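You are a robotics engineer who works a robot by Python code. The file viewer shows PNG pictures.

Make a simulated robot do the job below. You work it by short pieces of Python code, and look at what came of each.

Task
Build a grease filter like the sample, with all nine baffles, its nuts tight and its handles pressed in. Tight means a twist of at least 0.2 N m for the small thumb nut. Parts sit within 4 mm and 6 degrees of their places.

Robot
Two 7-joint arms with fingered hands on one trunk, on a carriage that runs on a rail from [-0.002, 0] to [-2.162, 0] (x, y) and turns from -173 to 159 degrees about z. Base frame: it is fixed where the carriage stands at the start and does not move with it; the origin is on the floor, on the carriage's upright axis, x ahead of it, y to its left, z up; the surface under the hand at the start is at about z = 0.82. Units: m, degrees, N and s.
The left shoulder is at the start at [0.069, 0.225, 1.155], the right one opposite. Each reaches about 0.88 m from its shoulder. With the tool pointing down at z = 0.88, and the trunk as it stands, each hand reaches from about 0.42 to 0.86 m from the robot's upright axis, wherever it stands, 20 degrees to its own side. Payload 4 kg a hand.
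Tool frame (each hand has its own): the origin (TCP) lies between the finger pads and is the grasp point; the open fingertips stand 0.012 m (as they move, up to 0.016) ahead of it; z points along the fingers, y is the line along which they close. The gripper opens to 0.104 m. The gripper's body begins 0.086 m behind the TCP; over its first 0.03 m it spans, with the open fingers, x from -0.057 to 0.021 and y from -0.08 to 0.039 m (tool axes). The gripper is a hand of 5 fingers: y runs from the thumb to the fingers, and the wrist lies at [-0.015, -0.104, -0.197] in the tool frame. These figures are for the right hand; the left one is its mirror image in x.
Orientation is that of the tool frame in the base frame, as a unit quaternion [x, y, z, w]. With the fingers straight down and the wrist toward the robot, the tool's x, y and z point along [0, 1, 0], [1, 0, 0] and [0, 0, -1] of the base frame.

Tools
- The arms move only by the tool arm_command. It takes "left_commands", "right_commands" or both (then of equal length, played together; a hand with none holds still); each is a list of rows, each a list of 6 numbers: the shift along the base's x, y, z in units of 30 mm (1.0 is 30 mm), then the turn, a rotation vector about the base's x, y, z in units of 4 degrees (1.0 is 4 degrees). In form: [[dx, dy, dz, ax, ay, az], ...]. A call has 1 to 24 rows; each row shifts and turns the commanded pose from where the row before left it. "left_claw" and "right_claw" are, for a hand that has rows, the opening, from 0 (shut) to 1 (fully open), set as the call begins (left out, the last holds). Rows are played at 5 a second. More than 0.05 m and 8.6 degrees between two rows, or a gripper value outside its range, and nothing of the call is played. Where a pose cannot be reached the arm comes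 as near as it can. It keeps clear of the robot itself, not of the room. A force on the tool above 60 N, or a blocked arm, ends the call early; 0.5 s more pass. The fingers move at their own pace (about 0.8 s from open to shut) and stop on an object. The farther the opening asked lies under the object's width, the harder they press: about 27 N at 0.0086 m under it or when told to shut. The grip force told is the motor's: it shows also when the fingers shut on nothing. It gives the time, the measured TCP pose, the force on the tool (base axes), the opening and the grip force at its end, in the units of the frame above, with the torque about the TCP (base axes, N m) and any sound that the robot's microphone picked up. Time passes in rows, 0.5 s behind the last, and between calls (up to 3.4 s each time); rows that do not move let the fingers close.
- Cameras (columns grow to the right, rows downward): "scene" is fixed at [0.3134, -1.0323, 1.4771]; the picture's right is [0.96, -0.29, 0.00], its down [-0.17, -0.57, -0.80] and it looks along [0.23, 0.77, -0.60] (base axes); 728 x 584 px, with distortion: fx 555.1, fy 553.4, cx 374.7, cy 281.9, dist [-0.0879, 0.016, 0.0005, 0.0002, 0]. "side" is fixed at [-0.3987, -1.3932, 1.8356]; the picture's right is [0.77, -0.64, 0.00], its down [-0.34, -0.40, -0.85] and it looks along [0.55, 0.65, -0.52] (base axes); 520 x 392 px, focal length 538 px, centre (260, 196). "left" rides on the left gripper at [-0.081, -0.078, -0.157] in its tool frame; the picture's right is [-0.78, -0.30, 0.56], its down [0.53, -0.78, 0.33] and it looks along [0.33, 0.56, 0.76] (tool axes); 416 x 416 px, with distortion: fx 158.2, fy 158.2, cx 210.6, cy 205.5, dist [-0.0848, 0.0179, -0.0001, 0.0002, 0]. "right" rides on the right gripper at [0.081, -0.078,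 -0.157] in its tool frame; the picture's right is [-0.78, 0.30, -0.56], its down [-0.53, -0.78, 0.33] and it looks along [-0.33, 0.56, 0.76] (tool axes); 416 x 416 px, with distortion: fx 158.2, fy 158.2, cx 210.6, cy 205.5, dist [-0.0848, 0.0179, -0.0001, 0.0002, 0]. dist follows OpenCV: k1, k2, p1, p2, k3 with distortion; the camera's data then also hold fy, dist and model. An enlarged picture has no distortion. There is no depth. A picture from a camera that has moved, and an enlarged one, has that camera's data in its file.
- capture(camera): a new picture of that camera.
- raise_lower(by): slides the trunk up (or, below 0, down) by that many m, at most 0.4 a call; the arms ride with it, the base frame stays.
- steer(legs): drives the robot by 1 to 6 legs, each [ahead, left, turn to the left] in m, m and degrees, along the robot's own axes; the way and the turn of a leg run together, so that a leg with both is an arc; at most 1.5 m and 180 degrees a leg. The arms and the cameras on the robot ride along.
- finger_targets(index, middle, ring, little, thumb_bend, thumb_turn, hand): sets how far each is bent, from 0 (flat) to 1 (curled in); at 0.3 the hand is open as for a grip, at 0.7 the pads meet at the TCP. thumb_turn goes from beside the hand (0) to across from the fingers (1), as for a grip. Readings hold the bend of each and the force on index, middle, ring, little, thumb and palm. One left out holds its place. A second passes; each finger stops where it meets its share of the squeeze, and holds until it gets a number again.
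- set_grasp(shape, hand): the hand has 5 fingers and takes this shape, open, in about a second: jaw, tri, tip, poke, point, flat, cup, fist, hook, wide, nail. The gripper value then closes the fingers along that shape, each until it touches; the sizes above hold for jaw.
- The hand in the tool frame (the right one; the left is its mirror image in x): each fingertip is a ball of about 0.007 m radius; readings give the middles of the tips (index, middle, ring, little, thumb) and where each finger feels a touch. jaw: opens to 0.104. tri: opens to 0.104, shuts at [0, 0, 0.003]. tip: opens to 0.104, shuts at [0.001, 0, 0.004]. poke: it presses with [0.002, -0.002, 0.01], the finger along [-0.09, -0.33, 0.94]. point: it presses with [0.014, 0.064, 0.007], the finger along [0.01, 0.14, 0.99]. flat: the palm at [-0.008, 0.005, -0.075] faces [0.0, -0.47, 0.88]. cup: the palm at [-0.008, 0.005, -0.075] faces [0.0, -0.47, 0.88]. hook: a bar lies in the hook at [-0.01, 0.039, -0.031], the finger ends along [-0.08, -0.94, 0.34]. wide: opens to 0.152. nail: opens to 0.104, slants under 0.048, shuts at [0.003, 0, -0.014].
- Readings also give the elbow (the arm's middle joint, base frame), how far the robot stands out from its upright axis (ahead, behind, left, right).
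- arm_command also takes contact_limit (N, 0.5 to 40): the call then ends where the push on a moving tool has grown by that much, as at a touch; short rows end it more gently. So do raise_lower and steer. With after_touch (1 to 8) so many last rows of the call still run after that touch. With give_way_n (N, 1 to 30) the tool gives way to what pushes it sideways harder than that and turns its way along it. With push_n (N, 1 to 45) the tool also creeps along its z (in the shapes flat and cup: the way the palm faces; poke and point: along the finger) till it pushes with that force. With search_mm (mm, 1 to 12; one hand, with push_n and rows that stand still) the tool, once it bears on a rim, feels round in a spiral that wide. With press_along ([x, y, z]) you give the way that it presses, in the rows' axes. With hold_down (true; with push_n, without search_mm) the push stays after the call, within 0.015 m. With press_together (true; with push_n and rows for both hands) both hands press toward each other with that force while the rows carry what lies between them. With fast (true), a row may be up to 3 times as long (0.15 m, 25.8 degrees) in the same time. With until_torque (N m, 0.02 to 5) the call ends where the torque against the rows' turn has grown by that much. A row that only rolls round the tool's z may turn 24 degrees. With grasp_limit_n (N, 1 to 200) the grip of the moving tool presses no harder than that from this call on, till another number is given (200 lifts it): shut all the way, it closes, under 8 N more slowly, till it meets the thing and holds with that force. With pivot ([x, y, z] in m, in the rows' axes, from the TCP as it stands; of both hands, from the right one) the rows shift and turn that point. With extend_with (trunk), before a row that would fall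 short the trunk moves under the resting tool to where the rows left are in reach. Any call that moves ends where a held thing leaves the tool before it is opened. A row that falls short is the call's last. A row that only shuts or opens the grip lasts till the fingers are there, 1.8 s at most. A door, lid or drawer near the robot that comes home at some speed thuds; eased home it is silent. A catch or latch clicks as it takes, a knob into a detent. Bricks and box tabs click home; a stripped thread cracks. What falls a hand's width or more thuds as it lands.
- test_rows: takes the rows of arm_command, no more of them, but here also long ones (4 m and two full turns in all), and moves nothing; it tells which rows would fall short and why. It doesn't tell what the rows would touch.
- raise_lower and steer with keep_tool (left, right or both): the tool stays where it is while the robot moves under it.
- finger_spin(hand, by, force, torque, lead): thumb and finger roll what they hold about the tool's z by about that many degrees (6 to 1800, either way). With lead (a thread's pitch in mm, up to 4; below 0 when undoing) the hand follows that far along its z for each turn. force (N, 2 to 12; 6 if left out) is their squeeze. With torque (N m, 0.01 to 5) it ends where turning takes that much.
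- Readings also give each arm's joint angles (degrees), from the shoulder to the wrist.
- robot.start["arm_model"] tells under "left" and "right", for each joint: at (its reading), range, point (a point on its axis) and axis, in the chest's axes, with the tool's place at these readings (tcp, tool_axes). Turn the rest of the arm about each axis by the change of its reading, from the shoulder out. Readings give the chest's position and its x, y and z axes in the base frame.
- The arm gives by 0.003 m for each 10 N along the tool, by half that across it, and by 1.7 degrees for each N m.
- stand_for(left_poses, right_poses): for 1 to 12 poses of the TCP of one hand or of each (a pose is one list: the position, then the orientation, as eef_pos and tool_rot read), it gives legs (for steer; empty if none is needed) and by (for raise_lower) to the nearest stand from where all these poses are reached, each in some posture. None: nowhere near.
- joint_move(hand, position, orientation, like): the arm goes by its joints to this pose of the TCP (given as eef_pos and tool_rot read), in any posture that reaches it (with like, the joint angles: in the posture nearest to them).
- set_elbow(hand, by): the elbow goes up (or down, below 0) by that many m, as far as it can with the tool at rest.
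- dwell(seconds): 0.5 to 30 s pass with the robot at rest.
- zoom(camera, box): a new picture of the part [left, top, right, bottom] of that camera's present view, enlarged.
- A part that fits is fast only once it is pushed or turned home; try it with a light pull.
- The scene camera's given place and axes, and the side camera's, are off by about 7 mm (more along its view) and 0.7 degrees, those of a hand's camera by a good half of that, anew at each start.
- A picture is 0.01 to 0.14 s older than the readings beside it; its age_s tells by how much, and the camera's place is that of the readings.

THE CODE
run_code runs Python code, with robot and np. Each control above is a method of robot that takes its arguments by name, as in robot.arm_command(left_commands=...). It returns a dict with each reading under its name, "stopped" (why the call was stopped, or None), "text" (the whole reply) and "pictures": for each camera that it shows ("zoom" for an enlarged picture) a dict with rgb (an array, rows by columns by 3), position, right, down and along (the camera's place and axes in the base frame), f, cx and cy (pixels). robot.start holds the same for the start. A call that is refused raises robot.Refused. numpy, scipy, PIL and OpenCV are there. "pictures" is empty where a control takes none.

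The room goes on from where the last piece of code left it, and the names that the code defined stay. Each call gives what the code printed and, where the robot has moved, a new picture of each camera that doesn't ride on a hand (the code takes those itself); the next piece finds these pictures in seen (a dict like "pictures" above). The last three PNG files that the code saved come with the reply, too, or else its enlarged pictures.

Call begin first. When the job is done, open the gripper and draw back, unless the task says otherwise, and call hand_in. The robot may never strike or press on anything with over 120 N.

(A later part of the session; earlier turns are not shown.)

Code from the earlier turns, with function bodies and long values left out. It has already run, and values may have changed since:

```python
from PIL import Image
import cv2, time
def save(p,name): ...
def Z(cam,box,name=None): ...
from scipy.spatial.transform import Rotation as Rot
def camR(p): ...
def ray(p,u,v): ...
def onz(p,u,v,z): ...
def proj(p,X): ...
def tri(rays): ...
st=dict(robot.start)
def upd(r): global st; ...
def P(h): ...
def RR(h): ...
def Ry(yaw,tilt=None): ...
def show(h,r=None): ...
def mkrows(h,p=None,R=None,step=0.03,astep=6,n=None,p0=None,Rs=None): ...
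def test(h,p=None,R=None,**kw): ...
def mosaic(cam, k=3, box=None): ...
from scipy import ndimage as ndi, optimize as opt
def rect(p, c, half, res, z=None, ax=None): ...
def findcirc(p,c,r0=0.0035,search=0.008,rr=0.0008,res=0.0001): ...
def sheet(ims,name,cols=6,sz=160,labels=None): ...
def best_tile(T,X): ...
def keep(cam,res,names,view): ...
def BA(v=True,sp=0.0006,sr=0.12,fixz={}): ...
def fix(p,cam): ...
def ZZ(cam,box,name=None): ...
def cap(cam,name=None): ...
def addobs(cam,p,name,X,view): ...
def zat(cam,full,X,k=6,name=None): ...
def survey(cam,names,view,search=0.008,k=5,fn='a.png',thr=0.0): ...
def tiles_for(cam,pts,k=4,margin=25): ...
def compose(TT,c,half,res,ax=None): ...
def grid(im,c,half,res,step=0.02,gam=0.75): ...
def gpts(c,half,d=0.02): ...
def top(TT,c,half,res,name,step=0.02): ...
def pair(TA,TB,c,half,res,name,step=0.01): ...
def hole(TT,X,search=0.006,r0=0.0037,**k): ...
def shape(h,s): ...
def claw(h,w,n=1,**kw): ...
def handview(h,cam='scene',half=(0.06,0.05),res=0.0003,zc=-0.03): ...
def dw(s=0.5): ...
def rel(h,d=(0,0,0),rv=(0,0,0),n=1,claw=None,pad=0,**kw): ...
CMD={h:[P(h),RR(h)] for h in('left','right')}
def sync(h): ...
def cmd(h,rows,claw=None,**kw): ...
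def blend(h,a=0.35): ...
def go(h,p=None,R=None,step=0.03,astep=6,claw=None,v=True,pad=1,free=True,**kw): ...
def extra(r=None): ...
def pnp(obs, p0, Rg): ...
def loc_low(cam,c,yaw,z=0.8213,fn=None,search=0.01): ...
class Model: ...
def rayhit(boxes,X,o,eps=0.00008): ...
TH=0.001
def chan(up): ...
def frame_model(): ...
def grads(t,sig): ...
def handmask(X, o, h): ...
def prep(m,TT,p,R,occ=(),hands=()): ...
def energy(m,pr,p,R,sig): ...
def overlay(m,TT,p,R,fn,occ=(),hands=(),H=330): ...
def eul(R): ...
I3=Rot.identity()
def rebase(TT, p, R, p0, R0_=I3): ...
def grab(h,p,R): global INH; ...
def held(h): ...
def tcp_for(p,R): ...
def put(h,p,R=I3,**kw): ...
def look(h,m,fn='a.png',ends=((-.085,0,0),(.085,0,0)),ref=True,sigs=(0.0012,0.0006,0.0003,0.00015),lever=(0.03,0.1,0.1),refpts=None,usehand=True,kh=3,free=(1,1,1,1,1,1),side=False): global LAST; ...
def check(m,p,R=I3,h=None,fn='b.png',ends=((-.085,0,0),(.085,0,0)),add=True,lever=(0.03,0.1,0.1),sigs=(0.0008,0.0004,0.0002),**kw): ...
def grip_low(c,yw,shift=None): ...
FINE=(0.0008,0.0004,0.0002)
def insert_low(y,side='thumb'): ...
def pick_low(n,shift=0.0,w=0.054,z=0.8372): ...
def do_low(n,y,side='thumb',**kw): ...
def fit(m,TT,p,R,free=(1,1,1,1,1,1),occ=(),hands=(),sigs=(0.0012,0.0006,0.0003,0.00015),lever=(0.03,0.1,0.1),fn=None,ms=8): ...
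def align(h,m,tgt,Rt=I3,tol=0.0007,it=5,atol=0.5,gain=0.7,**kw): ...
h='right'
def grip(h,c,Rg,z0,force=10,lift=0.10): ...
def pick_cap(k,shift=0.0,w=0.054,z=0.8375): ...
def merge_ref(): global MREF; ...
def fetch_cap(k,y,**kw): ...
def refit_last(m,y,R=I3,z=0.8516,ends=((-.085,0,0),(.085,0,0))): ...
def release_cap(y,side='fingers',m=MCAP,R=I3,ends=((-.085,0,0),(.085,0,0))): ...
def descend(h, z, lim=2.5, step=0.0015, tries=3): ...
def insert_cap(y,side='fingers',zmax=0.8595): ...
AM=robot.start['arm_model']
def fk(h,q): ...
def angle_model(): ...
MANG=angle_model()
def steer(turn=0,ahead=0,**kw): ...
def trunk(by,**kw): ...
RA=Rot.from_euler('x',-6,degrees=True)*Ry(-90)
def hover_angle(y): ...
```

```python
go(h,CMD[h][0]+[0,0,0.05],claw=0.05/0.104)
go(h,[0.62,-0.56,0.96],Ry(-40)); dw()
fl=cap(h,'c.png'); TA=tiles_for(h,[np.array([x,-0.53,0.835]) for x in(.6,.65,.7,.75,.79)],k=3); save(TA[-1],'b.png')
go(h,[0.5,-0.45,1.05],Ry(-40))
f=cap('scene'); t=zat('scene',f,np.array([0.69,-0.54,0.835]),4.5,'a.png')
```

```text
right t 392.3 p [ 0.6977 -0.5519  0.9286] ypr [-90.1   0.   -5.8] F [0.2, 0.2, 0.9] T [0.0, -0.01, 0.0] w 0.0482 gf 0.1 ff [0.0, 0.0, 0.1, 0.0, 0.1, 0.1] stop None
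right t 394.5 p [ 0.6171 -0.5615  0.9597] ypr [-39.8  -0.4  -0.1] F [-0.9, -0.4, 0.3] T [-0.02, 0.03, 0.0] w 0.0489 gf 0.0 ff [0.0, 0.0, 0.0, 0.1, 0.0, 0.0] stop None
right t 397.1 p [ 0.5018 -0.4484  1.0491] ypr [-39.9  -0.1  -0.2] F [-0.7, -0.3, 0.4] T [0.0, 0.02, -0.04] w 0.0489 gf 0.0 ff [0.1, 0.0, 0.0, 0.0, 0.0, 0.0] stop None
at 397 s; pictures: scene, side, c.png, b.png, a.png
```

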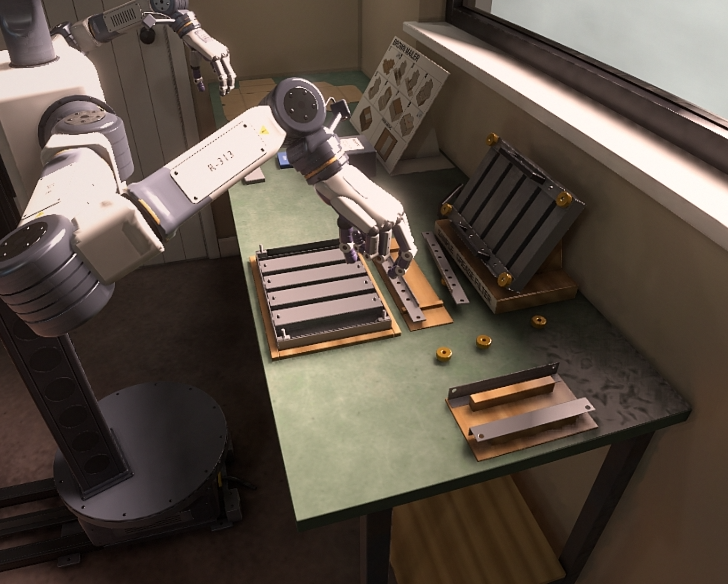

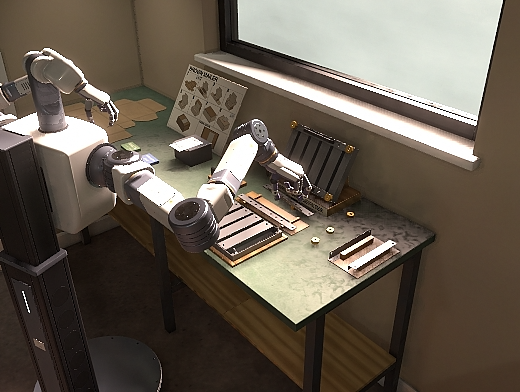

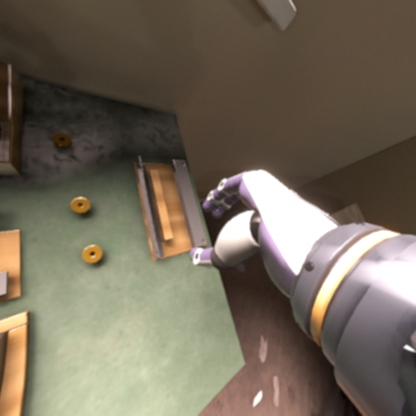

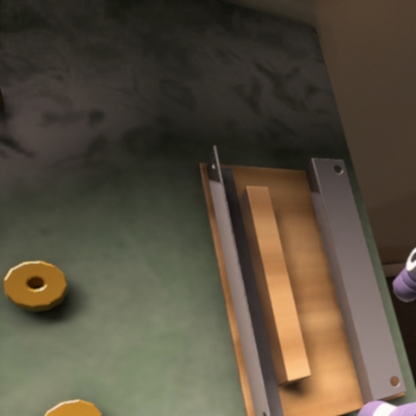

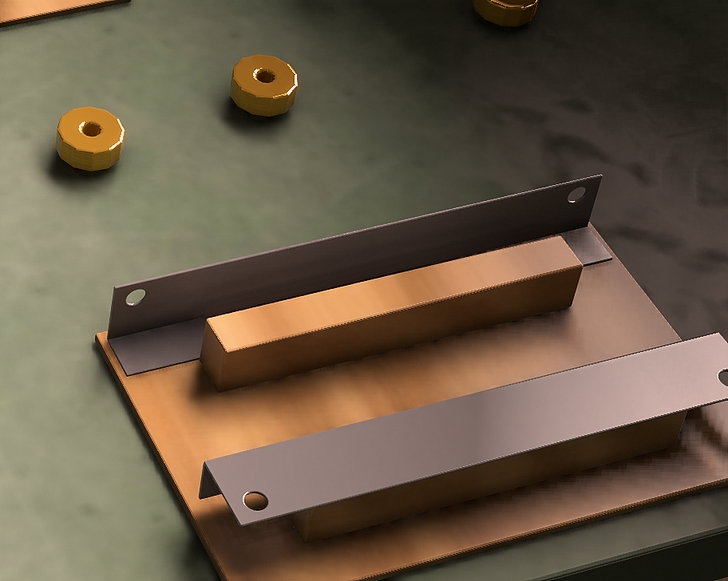

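```python
RA=Rot.from_euler('x',-6,degrees=True)*Ry(-90)
go(h,[0.6955,-0.60,0.93],RA,claw=0.043/0.104,v=False)
ft=np.array(st['right_fingertips']); print(ft)
off=RA.apply(ft[:2].mean(0)); print(off, RA.apply(ft[4]))
go(h,[0.6955,-0.619-off[1],0.866],step=0.015); dw(); blend(h)
fl=cap(h); X=np.array([0.7834,-0.6225,0.848]); A=findcirc(zat(h,fl,X,4),X,r0=.0036,search=.006,rr=.0003); print('far hole off by',np.round((A[0]-X)*1e3,1),round(A[2],2))
log=[]
for i in range(16):
    rel(h,[0,0,-0.0007],pad=2); ff=st['right_finger forces']; log.append((CMD[h][0][2],P(h)[2],ff[0],ff[1],ff[4])); print(np.round(log[-1],4),P(h)[:2]-CMD[h][0][:2])
    if max(ff)>1.2: break
print(st['right_fingertips'])
f=cap('scene'); zat('scene',f,P(h),6,'a.png');
rel(h,[0,0,0.006],n=2,pad=1);
```

```text
[[ 0.0089  0.0278  0.0034]
 [-0.0091  0.0279  0.0045]
 [-0.0251 -0.0074 -0.0557]
 [-0.0358 -0.0078 -0.0602]
 [-0.0007 -0.0291  0.0031]]
[-0.0001 -0.0281 -0.001 ] [-0.0007  0.0286 -0.0061]
right t 401.3 p [ 0.6964 -0.59    0.865 ] ypr [-90.    0.1  -5.8] F [1.2, -0.7, -0.2] T [-0.03, 0.02, 0.03] w 0.0426 gf 0.0 ff [0.0, 0.1, 0.1, 0.0, 0.0, 0.0] stop None
far hole off by [ 1.  -0.2  0. ] 0.71
[0.8648 0.8661 0.     0.     0.    ] [ 0.0008 -0.0012]
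[0.8641 0.866  0.     0.     0.    ] [ 0.0008 -0.0011]
[0.8634 0.8647 0.1    0.     0.    ] [-0.0003  0.    ]
[0.8627 0.8628 0.     0.     0.    ] [ 0.     -0.0008]
[0.862  0.8628 0.     0.     0.    ] [ 0.     -0.0008]
[0.8613 0.8622 0.     0.     0.    ] [0.0009 0.0001]
[0.8606 0.8627 0.     0.     0.7   ] [-0.0008  0.0005]
[0.8599 0.8626 0.1    0.1    1.9   ] [-0.0009  0.0006]
[[0.0089, 0.0278, 0.0034], [-0.0091, 0.0279, 0.0045], [-0.0251, -0.0074, -0.0557], [-0.0358, -0.0078, -0.0602], [-0.0005, -0.0283, 0.0036]]
at 408 s; pictures: scene, side, a.png
```

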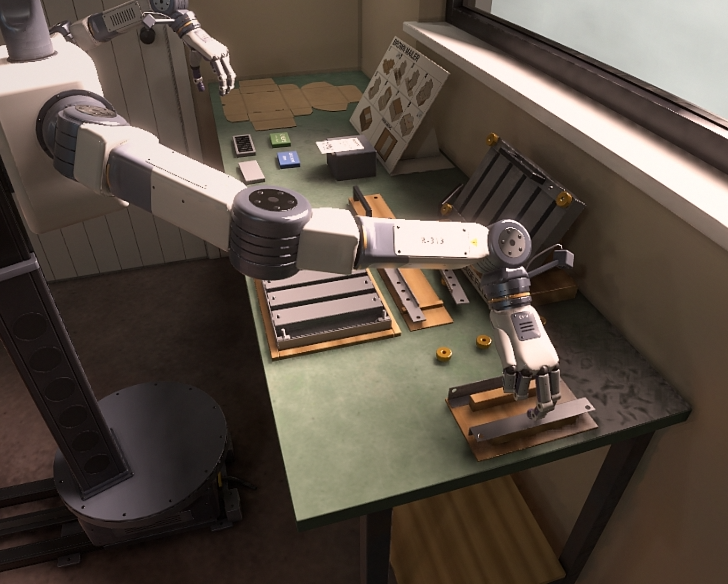

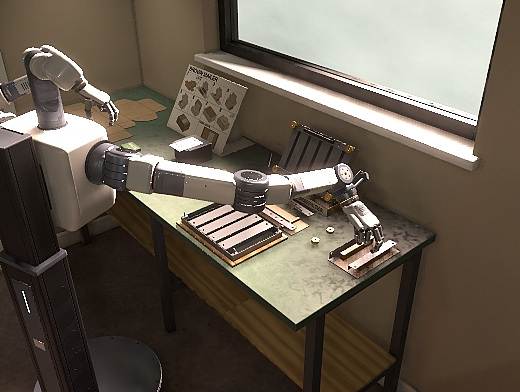

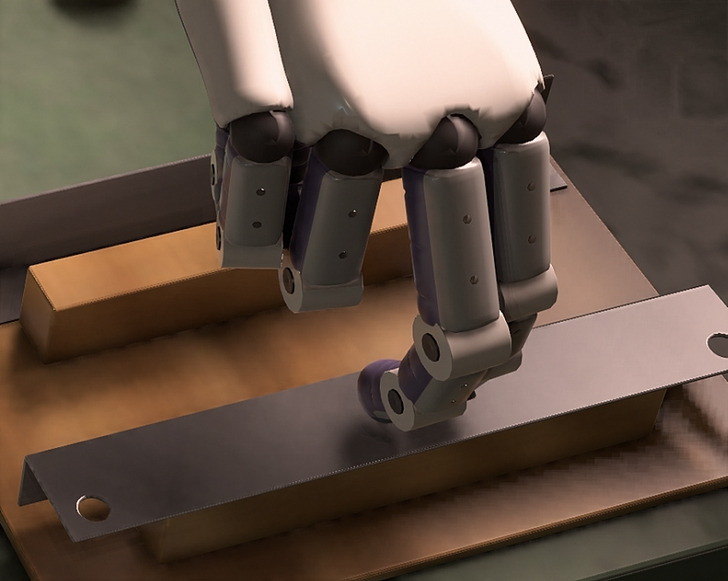

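```python
def avgoff(h,n=4):
    o=[]
    for i in range(n):
        rel(h,[0,0,0.003],pad=0); rel(h,[0,0,-0.003],pad=2); o.append(P(h)-CMD[h][0])
    print(np.array(o)); return np.mean(o,0)
go(h,[0.696,-0.616,0.864],free=False)
go(h,[0.696,-0.616,0.8505],step=0.003,free=False)
o=avgoff(h); print(o,CMD[h][0]+o)
go(h,np.array([0.696,-0.616,0.8508])-o,free=False)
grab(h,np.array([0.6955,-0.6225,0.848]),I3)
claw(h,0.031,4,grasp_limit_n=6); show(h)
p,R=look(h,MANG,ref=False,sigs=FINE,fn='a.png')
claw(h,0.025,4,grasp_limit_n=6); show(h); print(st['right_fingertips'])
p,R=look(h,MANG,ref=False,sigs=(0.0015,)+FINE,fn='b.png')
```

```text
right t 408.6 p [ 0.6963 -0.6171  0.8658] ypr [-90.1   0.   -5.6] F [-0.5, 0.3, -0.3] T [0.0, -0.02, -0.01] w 0.0425 gf 0.1 ff [0.0, 0.0, 0.0, 0.0, 0.0, 0.0] stop None
right t 410.1 p [ 0.6963 -0.6171  0.8515] ypr [-90.    0.   -5.7] F [-0.2, -0.5, -1.3] T [-0.01, -0.03, 0.01] w 0.0425 gf 0.1 ff [0.1, 0.0, 0.1, 0.1, 0.1, 0.0] stop None
[[-0.0001 -0.0014  0.0018]
 [ 0.0009 -0.0015  0.0007]
 [ 0.0003 -0.0007  0.0011]
 [ 0.0007 -0.0017  0.0016]]
[ 0.0005 -0.0013  0.0013] [ 0.6965 -0.6173  0.8518]
right t 415.4 p [ 0.6941 -0.6149  0.8502] ypr [-90.    0.   -5.7] F [0.7, 0.5, 0.5] T [0.03, -0.01, 0.02] w 0.0425 gf 0.1 ff [0.0, 0.0, 0.1, 0.0, 0.0, 0.1] stop None
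right t 416.8 p [ 0.6944 -0.6146  0.8502] ypr [-90.    0.   -5.7] F [0.3, -0.5, -0.1] T [-0.05, 0.0, 0.0] w 0.0305 gf 0.1 ff [0.0, 0.0, 0.0, 0.0, 0.0, 0.0] stop None
part [ 0.6947 -0.6236  0.8494] [-3.42  0.35  0.13] q 0.95 vs guess [-0.8 -1.1  1.4]
right t 418.9 p [ 0.6943 -0.6147  0.8502] ypr [-90.    0.   -5.7] F [-1.0, 0.6, 0.2] T [0.0, 0.01, 0.03] w 0.0258 gf 1.5 ff [1.6, 1.6, 0.0, 0.0, 3.0, 0.0] stop None
[[0.0082, 0.0191, 0.0038], [-0.0079, 0.0199, 0.0031], [-0.0241, -0.0058, -0.0626], [-0.0359, -0.0061, -0.0696], [-0.0007, -0.0197, 0.0033]]
part [ 0.6947 -0.6232  0.8501] [-5.92  0.42  0.76] q 0.9 vs guess [0.  0.4 0.7]
at 419 s; pictures: scene, side, a.png, b.png
```

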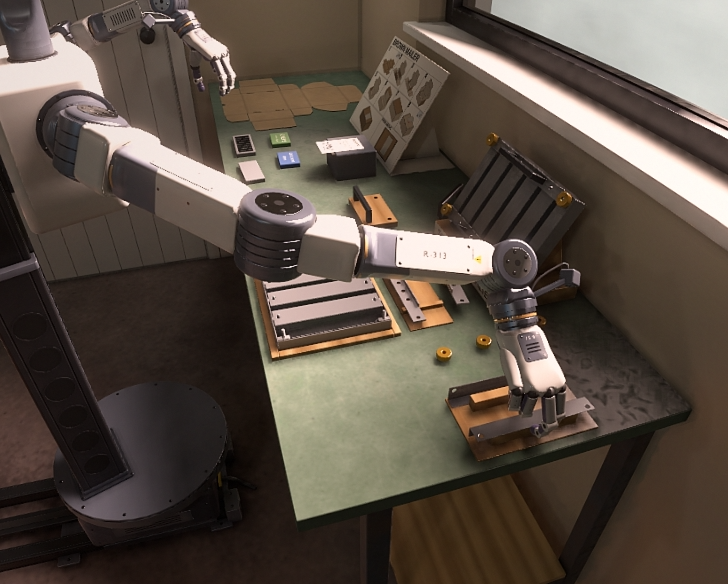

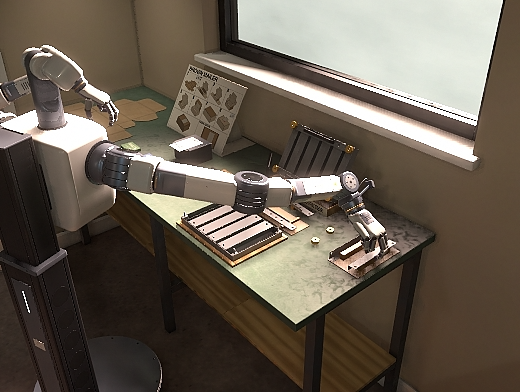

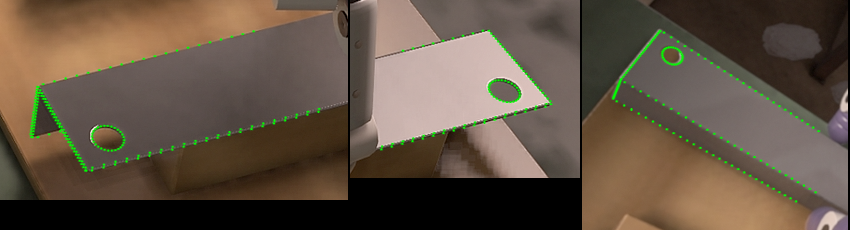

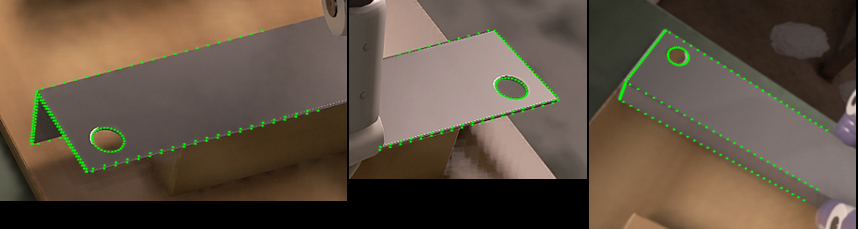

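```python
f=cap('scene'); t0_=zat('scene',f,np.array([0.62,-0.62,0.845]),6)
dw(3); show(h); print(st['right_fingertips'])
t1_=zat('scene',f,np.array([0.62,-0.62,0.845]),6)
p,R=look(h,MANG,ref=False,sigs=(0.0015,)+FINE,fn='b.png')
Image.fromarray(np.hstack([t0_['rgb'][150:450,200:560],t1_['rgb'][150:450,200:560],cv2.absdiff(t0_['rgb'],t1_['rgb'])[150:450,200:560]*3])).save('a.png')
```

```text
right t 421.9 p [ 0.6943 -0.6147  0.8504] ypr [-90.    0.   -5.7] F [0.5, 0.0, 0.7] T [-0.01, 0.02, -0.01] w 0.024 gf 0.1 ff [0.5, 0.5, 0.0, 0.1, 0.9, 0.1] stop None
[[0.0085, 0.0198, 0.0033], [-0.0092, 0.0194, 0.0034], [-0.025, -0.0073, -0.0576], [-0.0356, -0.0078, -0.0631], [0.0011, -0.0214, 0.0032]]
part [ 0.6953 -0.6222  0.8488] [-5.64  0.22  0.36] q 0.89 vs guess [ 0.6  1.  -1.3]
at 422 s; pictures: scene, side, b.png, a.png
```

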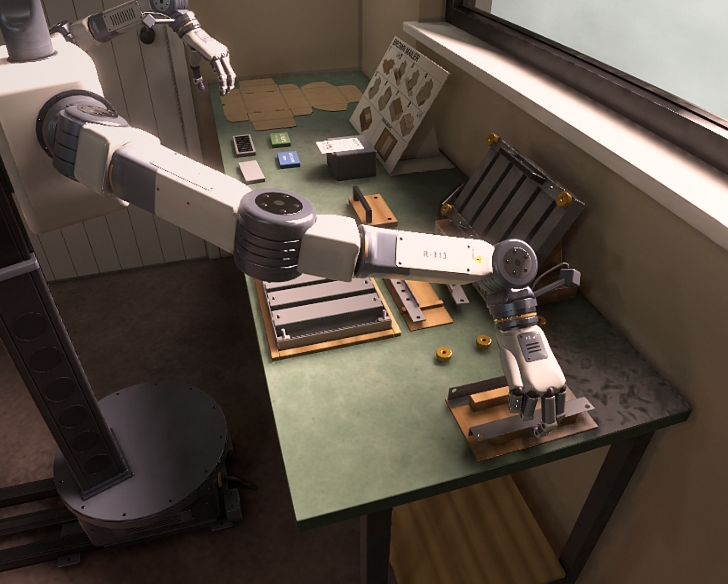

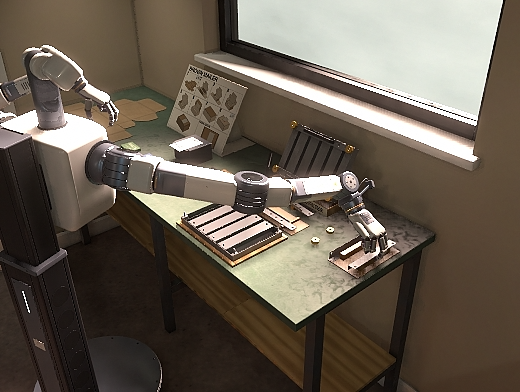

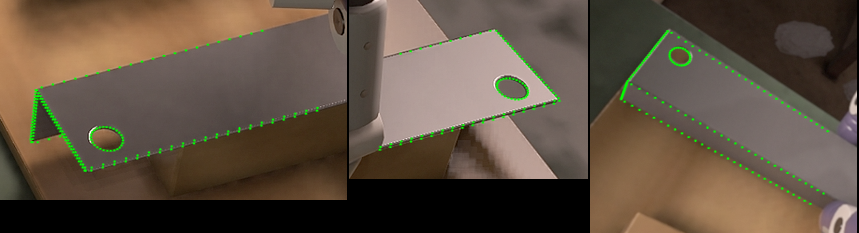

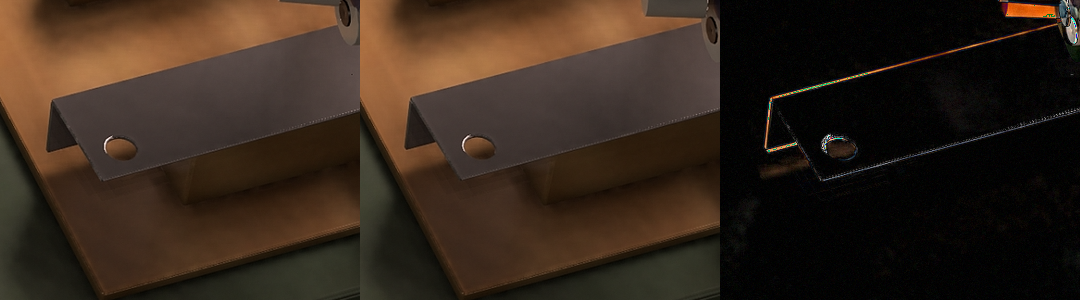

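```python
claw(h,0.036,3)
RA=Rot.from_euler('x',-9.5,degrees=True)*Ry(-90)
go(h,CMD[h][0]+[0.0008,-0.0008,0.0007],RA,free=False)
o=avgoff(h,3); print(CMD[h][0]+o, eul(RR(h)*Ry(-90).inv()))
grab(h,np.array([0.6953,-0.6225,0.8488]),Rot.from_euler('x',-3,degrees=True))
p,R=look(h,MANG,ref=False,sigs=FINE,fn='a.png')
claw(h,0.0,4,grasp_limit_n=5); show(h); print(st['right_fingertips'])
p,R=look(h,MANG,ref=False,sigs=(0.0015,)+FINE,fn='b.png')
```

```text
right t 425.2 p [ 0.6976 -0.6166  0.85  ] ypr [-90.   -0.2  -9.5] F [-1.0, 3.0, -0.7] T [-0.01, 0.0, 0.01] w 0.0367 gf 0.1 ff [0.0, 0.0, 0.0, 0.1, 2.7, 0.1] stop None
[[ 0.0002  0.0009  0.0005]
 [-0.      0.0005  0.0013]
 [ 0.0003 -0.0003  0.0014]]
[ 0.6965 -0.6151  0.8513] [-9.52 -0.22  0.13]
part [ 0.6959 -0.618   0.8439] [ 6.23 -4.28 -2.35] q 0.48 vs guess [ 0.6  4.5 -4.9]
right t 435.9 p [ 0.6975 -0.6173  0.8512] ypr [-90.   -0.2  -9.6] F [1.1, 2.2, 2.1] T [-0.01, -0.03, -0.03] w 0.0233 gf 5.9 ff [2.4, 2.1, 0.0, 0.0, 6.3, 0.0] stop None
[[0.0089, 0.0147, 0.0042], [-0.0093, 0.014, 0.0041], [-0.0245, -0.004, -0.0644], [-0.0375, -0.0058, -0.0696], [-0.0003, -0.0285, 0.0024]]
part [ 0.6959 -0.6184  0.8451] [10.05 -2.55 -1.18] q 0.5 vs guess [-0.  -0.4  1.2]
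at 440 s; pictures: scene, side, a.png, b.png
```

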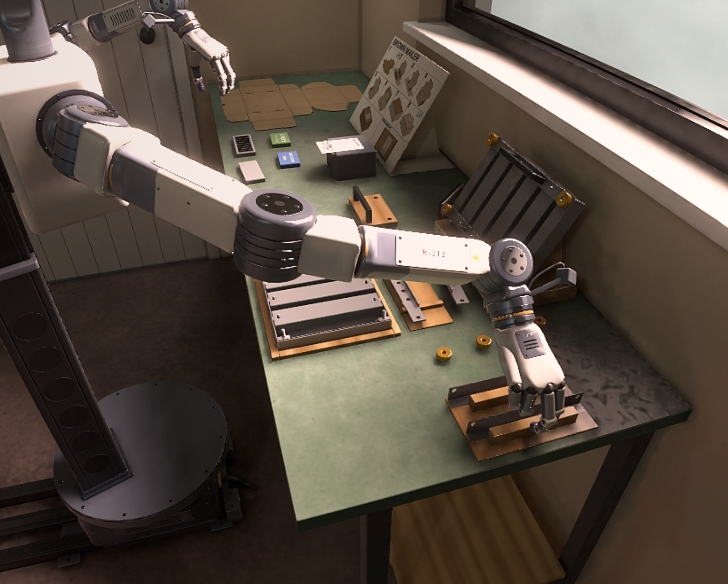

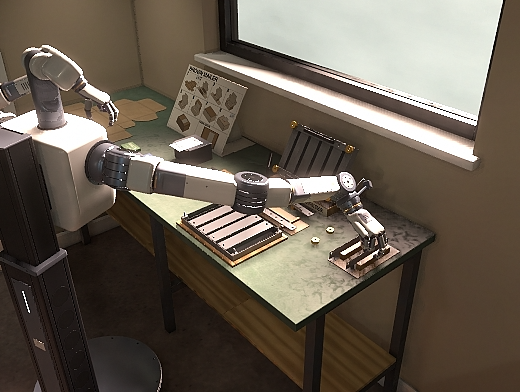

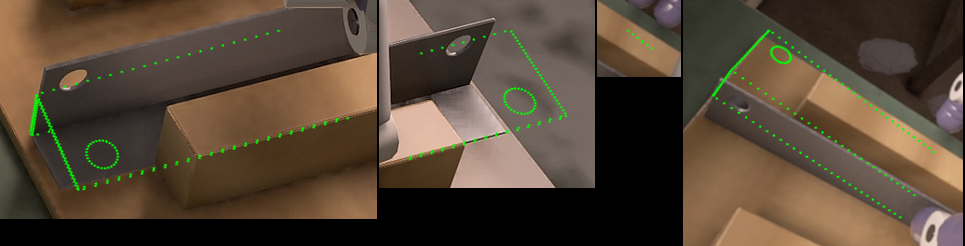

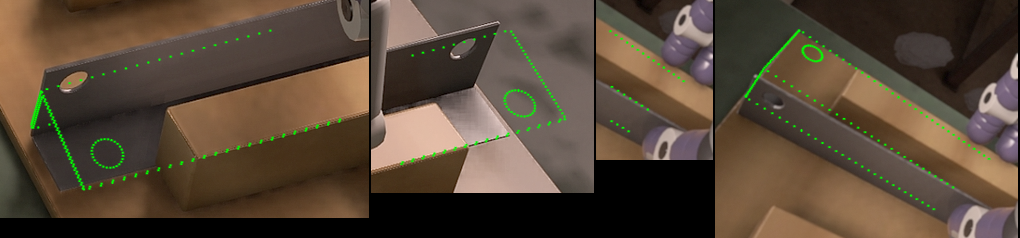

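```python
claw(h,0.05,4,grasp_limit_n=10); show(h)
go(h,CMD[h][0]+[0,0,0.05],step=0.008)
go(h,[0.62,-0.56,0.96],Ry(-40)); dw()
TA=tiles_for(h,[np.array([x,y,0.835]) for x in(.61,.70,.78) for y in(-.53,-.59)],k=4,margin=40)
go(h,[0.5,-0.42,1.05],Ry(-40))
TB=tiles_for('scene',[np.array([x,y,0.835]) for x in(.61,.70,.78) for y in(-.53,-.59)],k=5,margin=50)
Rup=Rot.from_euler('x',-90,degrees=True)
MBL=Model(); MBL.box([.625,-.5455,.823],[.765,-.5615,.847]); MBL.box([.625,-.6105,.823],[.765,-.6265,.847])
ANG={}
for n,y in(('1',-0.528),('2',-0.592)):
    p,R,q=fit(MANG,TA+TB,[0.695,y,0.843],Rup,occ=[(MBL,np.zeros(3),I3)],sigs=(0.003,0.0015,0.0007,0.0003),fn='a.png' if n=='1' else 'b.png'); ANG[n]=(p,R); print(n,p,eul(R*Rup.inv()),q)
```

```text
right t 443.6 p [ 0.6964 -0.6173  0.8505] ypr [-90.   -0.2  -9.6] F [0.9, -0.7, 0.2] T [0.05, 0.0, -0.01] w 0.0501 gf 0.1 ff [0.0, 0.0, 0.0, 0.0, 0.0, 0.1] stop None
right t 445.4 p [ 0.6966 -0.6176  0.9001] ypr [-90.   -0.2  -9.6] F [-0.4, -0.4, -0.2] T [0.0, -0.01, 0.01] w 0.0501 gf 0.1 ff [0.0, 0.1, 0.0, 0.0, 0.0, 0.2] stop None
right t 447.7 p [ 0.6202 -0.5597  0.9599] ypr [-40.2   0.2  -0.5] F [-0.3, 0.6, -0.5] T [0.0, 0.01, 0.0] w 0.0501 gf 0.1 ff [0.0, 0.0, 0.1, 0.0, 0.1, 0.0] stop None
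right t 450.2 p [ 0.4985 -0.4226  1.0488] ypr [-39.8   0.   -0. ] F [-0.2, 0.7, -1.0] T [0.0, -0.02, -0.03] w 0.0501 gf 0.0 ff [0.0, 0.0, 0.1, 0.0, 0.1, 0.0] stop None
1 [ 0.6943 -0.5299  0.8464] [0.03 0.37 0.27] 0.9508088362319559
2 [ 0.6953 -0.5966  0.8461] [1.54 0.47 0.3 ] 0.8618303391418107
at 450 s; pictures: scene, side, a.png, b.png
```

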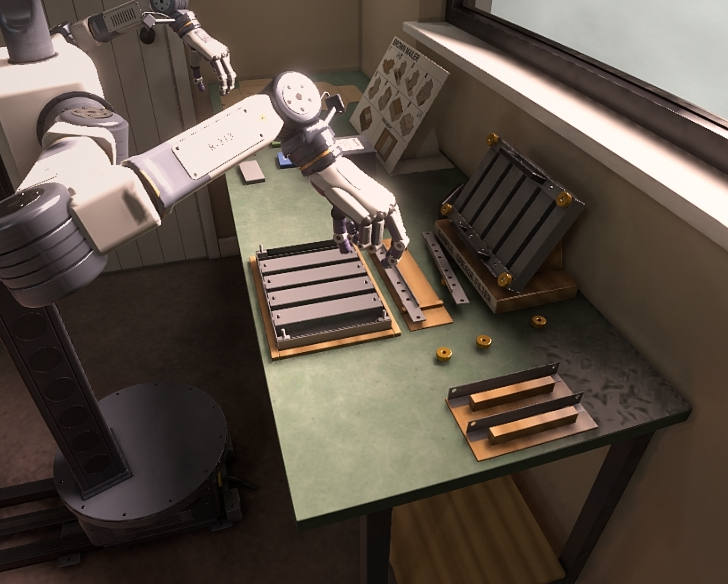

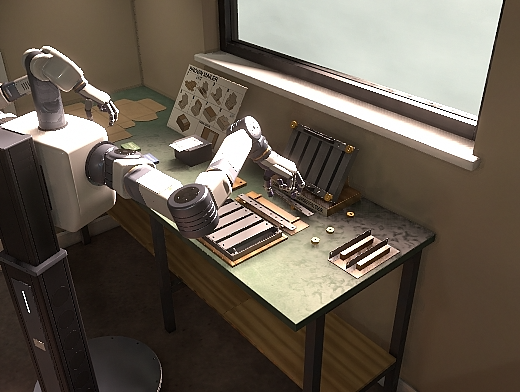

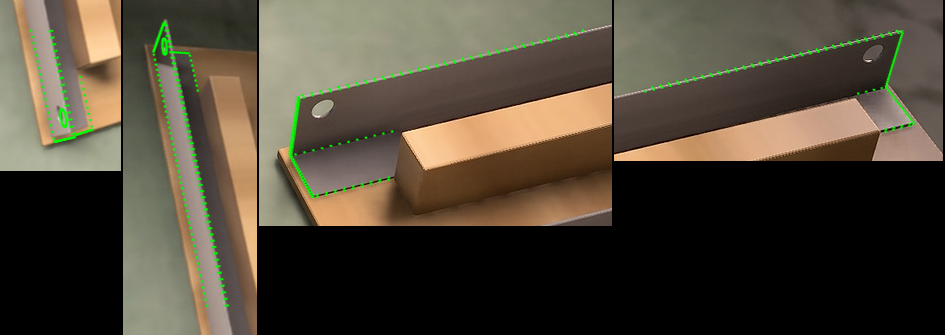

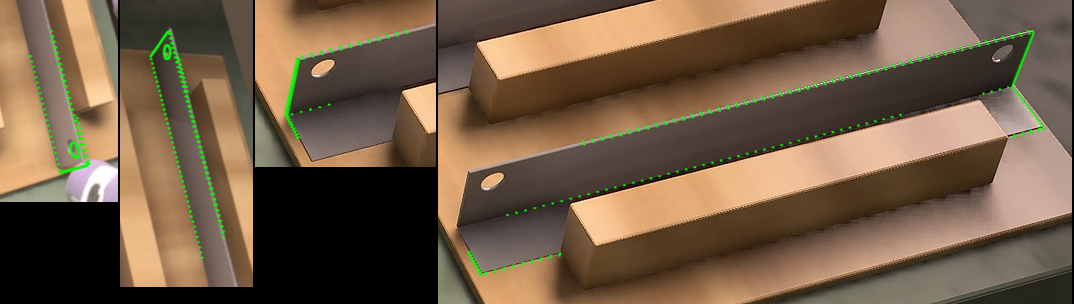

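```python
def testpath(h,poses):
    rows=[];p,R=CMD[h]
    for p2,R2 in poses:
        rows+=mkrows(h,p2,R2,n=max(1,24//len(poses)),p0=p,Rs=R); p,R=np.array(p2,float),R2
    r=robot.test_rows(**{h+'_commands':rows}); print(r['text'].split('\n')[0])
Rx=lambda a:Rot.from_euler('x',a,degrees=True)
Rz=lambda a:Rot.from_euler('z',a,degrees=True)
RYy=lambda a:Rot.from_euler('y',a,degrees=True)
testpath(h,[([.695,-.53,.86],Ry(-90)),([.5,-.48,.93],Ry(-90)),([.466,-.42,.93],Rx(68)*Ry(-90)),([.466,-.348,.865],Rx(68)*Ry(-90))])
testpath(h,[([.695,-.59,.86],Ry(-90)),([.5,-.35,.98],Ry(0)),([.466,-.1,.98],Ry(90)),([.466,-.05,.95],Rx(-68)*Ry(90)),([.466,-.073,.865],Rx(-68)*Ry(90))])
def ik(h,p,R,q0,heading=None,cz=None,w=0.02):
    hd=st['robot x, y, heading'][2] if heading is None else heading; c=np.array(st['chest position'],float)
    if cz is not None: c[2]=cz
    Rc=Rz(hd); pl=Rc.inv().apply(np.array(p)-c); Rl=Rc.inv()*R; rg=np.array(AM[h]['range'])
    q0=np.clip(q0,rg[:,0]+1,rg[:,1]-1)
    def f(q):
        a,b,_=fk(h,q); return np.r_[(a-pl)*1000,np.degrees((b*Rl.inv()).as_rotvec())*3,w*(q-q0)]
    s=opt.least_squares(f,q0,bounds=(rg[:,0],rg[:,1])); pts=Rc.apply(fk(h,s.x)[2])+c
    return np.round(s.x,0),round(np.linalg.norm(s.fun[:6]),1),pts[3].round(3)
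q=np.array(st['right_joint angles']); print(q)
for hd in(0,20,40):
    print(hd,'A',ik(h,[.466,-.348,.865],Rx(68)*Ry(-90),q,hd))
    for q0 in([90,20,-90,60,120,-90,-150],[90,20,-90,60,120,-90,150]): print(hd,'B',ik(h,[.466,-.073,.865],Rx(-68)*Ry(90),np.array(q0,float),hd))
```

```text
every row is in reach
every row is in reach
[ 76.8 114.5 -63.  126.2  67.9 -87.4  71.9]
0 A (array([ 57.,  78., -72.,  94., 114., -71.,  96.]), np.float64(0.0), array([ 0.146, -0.554,  1.114]))
0 B (array([  94.,    1., -116.,   83.,   92.,  -95.,  -10.]), np.float64(0.0), array([ 0.409, -0.212,  1.169]))
0 B (array([ 18., -23., -28.,  93., 130., 115.,  96.]), np.float64(51.8), array([ 0.181, -0.084,  0.868]))
20 A (array([  78.,  110., -103.,  101.,  124.,  -63.,   85.]), np.float64(0.0), array([ 0.163, -0.527,  1.173]))
20 B (array([  91.,   30., -113.,  103.,   88.,  -99.,    3.]), np.float64(0.0), array([ 0.48 , -0.226,  1.156]))
20 B (array([  93.,   29., -115.,  103.,   89.,  -97.,    3.]), np.float64(0.0), array([ 0.48 , -0.223,  1.165]))
40 A (array([ 106.,  145., -108.,   99.,  107.,  -86.,   84.]), np.float64(0.0), array([ 0.135, -0.453,  1.078]))
40 B (array([  84.,   61., -105.,  120.,   82., -104.,   11.]), np.float64(0.0), array([ 0.52 , -0.233,  1.131]))
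40 B (array([  92.,   59., -116.,  120.,   85.,  -99.,   11.]), np.float64(0.0), array([ 0.524, -0.224,  1.155]))
at 450 s; pictures: scene, side
```

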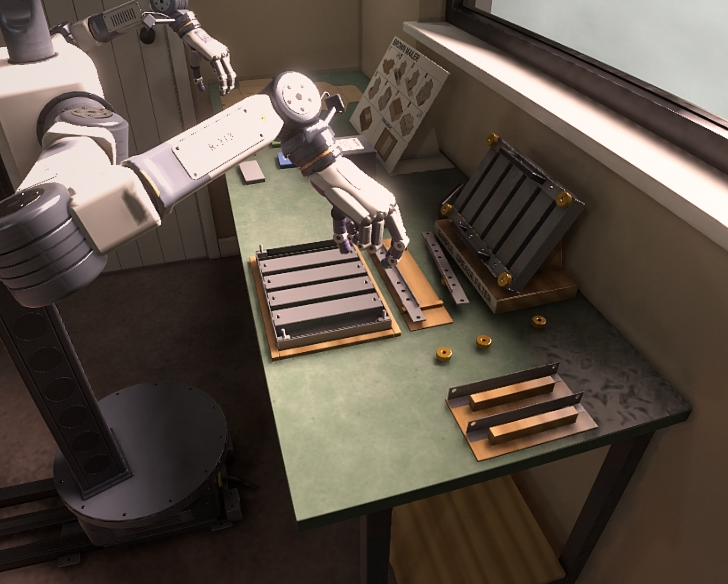

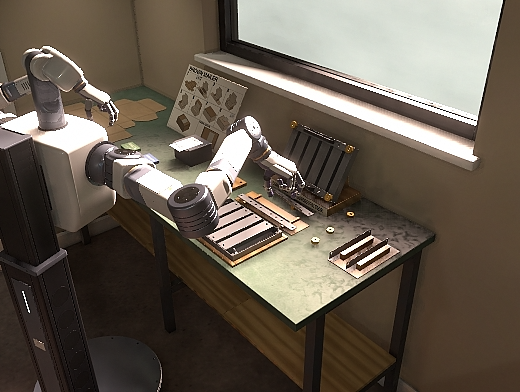

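```python
claw(h,0.002,3)
go(h,[.47,-.46,.96],Ry(-90),v=False)
go(h,[.466,-.42,.93],Rx(65)*Ry(-90),v=False)
go(h,[.466,-.351,.885],Rx(65)*Ry(-90),step=0.015); print(st['right_fingertips'],st['right_elbow'],st['right_joint angles'])
r=go(h,[.466,-.351,.855],step=0.0015,contact_limit=2.0); print(st['right_fingertips'])
ft=np.array(st['right_fingertips']); print(RR(h).apply(ft)+P(h))
f=cap('scene'); zat('scene',f,P(h),6,'a.png'); f=cap('side'); zat('side',f,P(h),6,'b.png'); cap(h,'c.png')
go(h,CMD[h][0]+[0,-0.005,0.02],step=0.01);
```

```text
right t 459.9 p [ 0.4645 -0.3508  0.885 ] ypr [-90.2   0.1  64.9] F [-0.5, 0.3, -0.4] T [0.01, 0.03, 0.03] w 0.0002 gf 10.1 ff [0.1, 0.1, 0.0, 0.0, 0.1, 0.1] stop None
[[0.0085, 0.0038, 0.0037], [-0.0094, 0.0029, 0.0038], [-0.025, -0.0042, -0.0657], [-0.0373, -0.0059, -0.0698], [0.0009, -0.0025, 0.0025]] [0.1539, -0.5274, 1.1655] [82.7, 111.8, -101.6, 103.9, 117.9, -68.3, 91.7]
right t 464.0 p [ 0.464  -0.3511  0.8637] ypr [-90.1   0.2  64.9] F [0.4, -0.2, 0.5] T [0.0, 0.02, 0.0] w 0.0002 gf 10.1 ff [0.0, 0.0, 0.0, 0.0, 0.1, 0.0] stop stopped in row 18 (right hand): the force on the tool changed by as much as was asked; the commanded pose now lies on the row's line, as far along as the tool got
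[[0.0088, 0.0043, 0.0036], [-0.0092, 0.0011, 0.0029], [-0.025, -0.0042, -0.0657], [-0.0373, -0.0059, -0.0698], [0.0006, -0.0042, 0.0022]]
[[ 0.4728 -0.3496  0.8583]
 [ 0.4548 -0.349   0.8615]
 [ 0.4392 -0.4089  0.8954]
 [ 0.4269 -0.4119  0.8987]
 [ 0.4646 -0.3473  0.8666]]
right t 465.0 p [ 0.4652 -0.3561  0.8836] ypr [-90.2   0.   64.8] F [0.5, -0.5, -0.1] T [-0.01, -0.02, -0.01] w 0.0002 gf 9.7 ff [0.0, 0.0, 0.1, 0.0, 0.0, 0.0] stop None
at 465 s; pictures: scene, side, a.png, b.png, c.png
```

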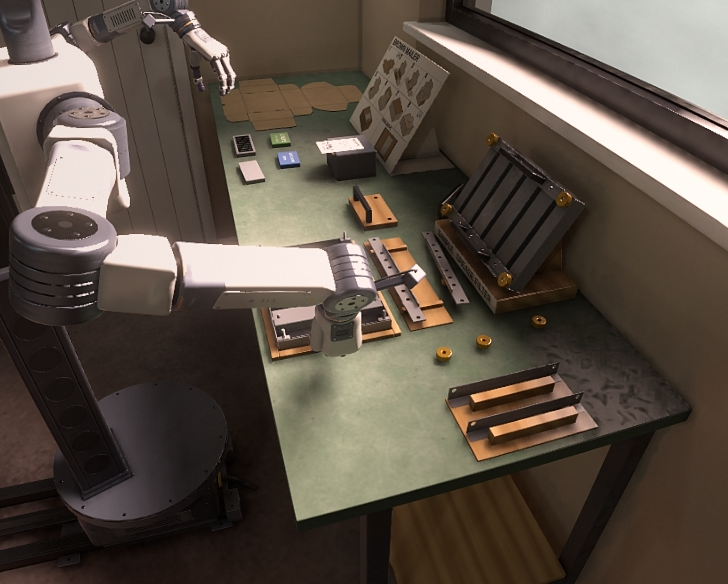

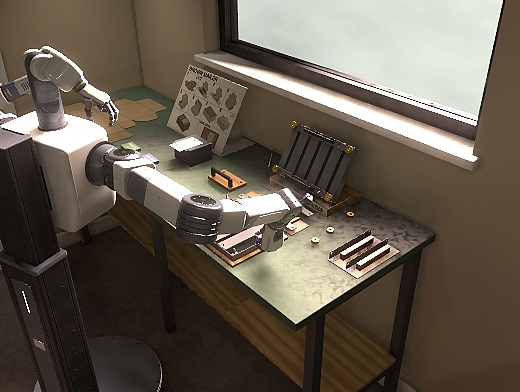

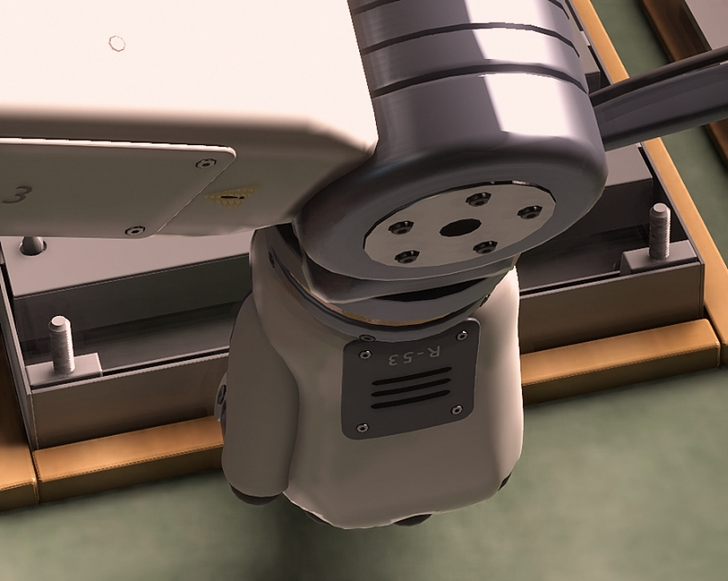

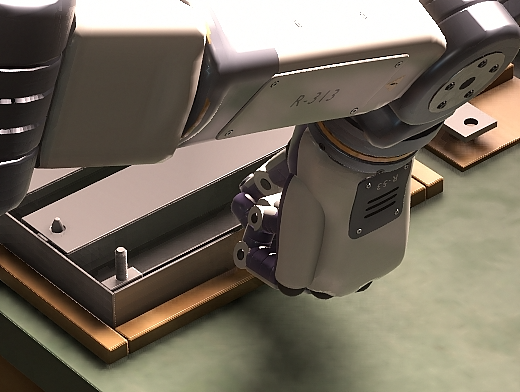

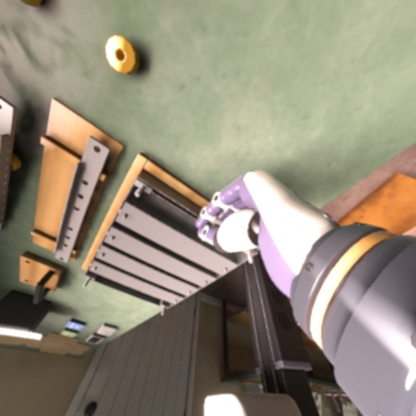

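```python
go(h,[.466,-.42,.93],Rx(65)*Ry(-90),v=False)
go(h,[.5,-.48,.96],Ry(-90),v=False)
shape(h,'tip')
def pinch_angle(n):
    p,R=ANG[n]; yw=eul(R*Rup.inv())[2]
    go(h,[p[0],p[1]+0.0012,0.92],Ry(-90+yw),claw=0.012/0.104,v=False,grasp_limit_n=15)
    go(h,[p[0],p[1]+0.0012,0.872],step=0.015); o=avgoff(h,3); print(st['right_fingertips'])
    r=go(h,np.array([p[0],p[1]+0.0012,0.8514])-o,step=0.002,contact_limit=2.5,free=False)
    if r['stopped'] and P(h)[2]>0.8535: return False
    claw(h,0.0,4,grasp_limit_n=15); show(h); print(st['right_fingertips'])
    grab(h,p,R)
    go(h,CMD[h][0]+[0,0.003,0.004],step=0.002,v=False,free=False); go(h,CMD[h][0]+[0,0,0.04],step=0.008); dw()
    look(h,MANG,ref=False,sigs=(0.003,0.0015,0.0007,0.0003)); print(st['right_fingertips']); return True
pinch_angle('1')
```

```text
right t 473.5 p [ 0.6939 -0.5299  0.8711] ypr [-89.9  -0.2  -0.1] F [-0.1, 0.1, 0.5] T [0.0, 0.02, 0.01] w 0.0108 gf 0.1 ff [0.0, 0.0, 0.1, 0.1, 0.1, 0.0] stop None
[[ 0.001   0.0004  0.0004]
 [ 0.0005 -0.0006  0.    ]
 [ 0.0004 -0.0008 -0.0014]]
[[0.0006, 0.0132, 0.004], [-0.0084, -0.0034, -0.0475], [-0.0255, -0.0072, -0.0556], [-0.0364, -0.0083, -0.0622], [-0.0003, -0.0142, 0.0035]]
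right t 479.6 p [ 0.6938 -0.529   0.8522] ypr [-89.9  -0.2  -0.1] F [0.1, 1.0, 1.0] T [-0.03, 0.02, 0.01] w 0.0105 gf 0.2 ff [1.1, 0.0, 0.0, 0.0, 0.1, 0.0] stop None
right t 481.1 p [ 0.6939 -0.5291  0.8518] ypr [-89.9  -0.2  -0.1] F [-0.2, -0.3, -0.5] T [-0.02, 0.01, 0.05] w 0.0001 gf 15.4 ff [13.1, 0.0, 0.1, 0.0, 13.1, 0.1] stop None
[[0.0016, 0.0037, 0.004], [-0.0075, -0.0028, -0.0549], [-0.0254, -0.0074, -0.0614], [-0.0356, -0.0072, -0.0687], [0.0002, -0.0063, 0.0021]]
right t 483.8 p [ 0.6951 -0.5257  0.8973] ypr [-89.9  -0.1   0. ] F [0.3, 0.1, -1.4] T [0.0, 0.0, 0.0] w 0.0001 gf 14.8 ff [12.9, 0.0, 0.1, 0.1, 12.8, 0.0] stop None
part [ 0.6959 -0.5239  0.8904] [-82.27   0.67   6.62] q 1.02 vs guess [ 1.1  3.1 -0.6]
[[0.0016, 0.0037, 0.004], [-0.0087, -0.0021, -0.0591], [-0.0254, -0.0055, -0.065], [-0.0372, -0.0043, -0.0705], [0.0002, -0.0063, 0.0021]]
at 484 s; pictures: scene, side, a.png
```

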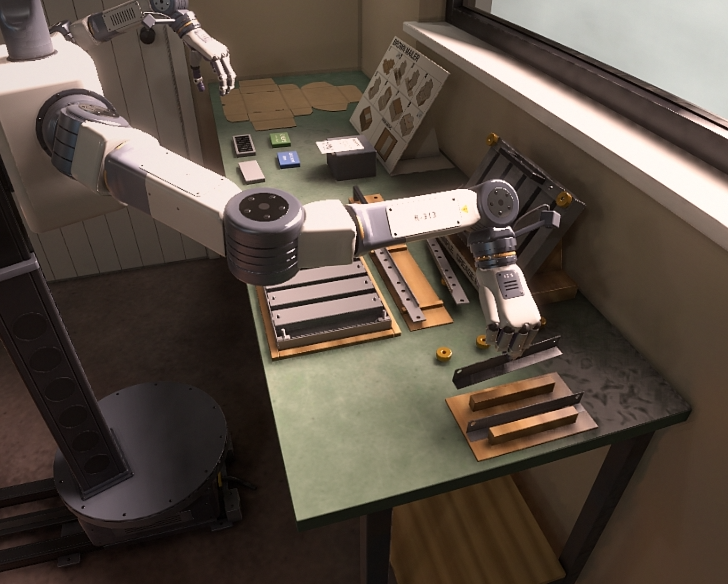

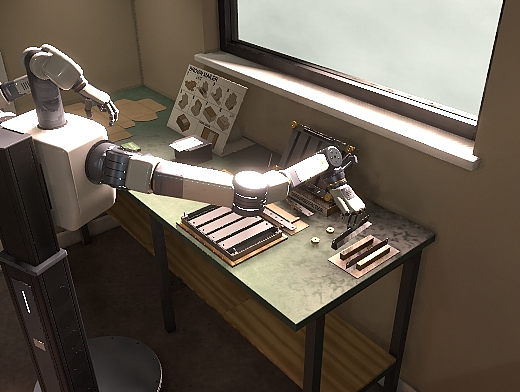

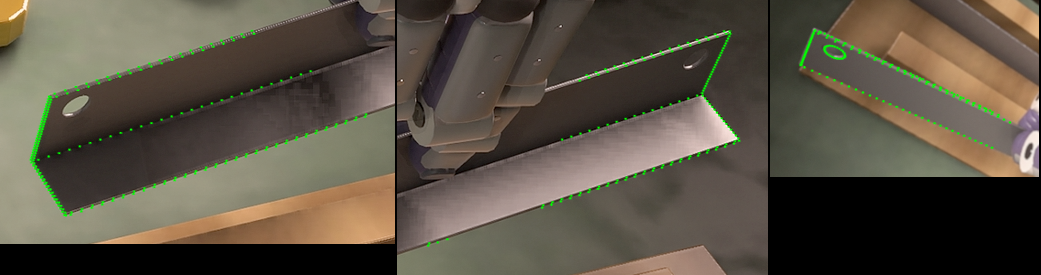

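```python
go(h,CMD[h][0]+[0,0,0.05],v=False)
put(h,[0.5,-0.47,0.95],Rx(-82),step=0.02,v=False)
put(h,[0.466,-0.43,0.94],Rx(-20),step=0.02,astep=4)
put(h,[0.466,-0.3454,0.895],Rx(-20),step=0.015); dw()
REFA=[np.array([0.466+s*0.088,y,.85]) for s in(1,) for y in(-.345,-.29,-.23,-.15)]
p,R=look(h,MANG,sigs=(0.003,0.0015,0.0007,0.0003),refpts=REFA,side=True); print(st['right_fingertips'],st['right_joint angles'])
```

```text
right t 491.8 p [ 0.4622 -0.4365  0.9417] ypr [-96.4  -0.8  62.3] F [0.0, -0.1, 0.1] T [0.03, -0.02, 0.01] w 0.0001 gf 15.4 ff [14.4, 0.1, 0.0, 0.0, 13.6, 0.1] stop None
right t 493.6 p [ 0.4628 -0.3503  0.8964] ypr [-96.5  -0.8  62.2] F [-0.5, 0.0, -0.3] T [-0.01, -0.01, -0.02] w 0.0001 gf 14.9 ff [14.4, 0.0, 0.0, 0.0, 13.7, 0.0] stop None
hand cam sees frame off by [0.43 0.3  0.  ] [ 0.    0.   -0.11] 1.09
part [ 0.4618 -0.3468  0.8978] [-20.98   2.94   0.25] q 1.08 vs guess [-3.8 -1.8  2.9]
[[0.0016, 0.0037, 0.004], [-0.0087, -0.0021, -0.0591], [-0.0251, -0.0038, -0.0645], [-0.0372, -0.0043, -0.0705], [0.0003, -0.0058, 0.0012]] [71.2, 110.9, -91.3, 104.9, 119.0, -69.5, 98.8]
at 494 s; pictures: scene, side, a.png
```

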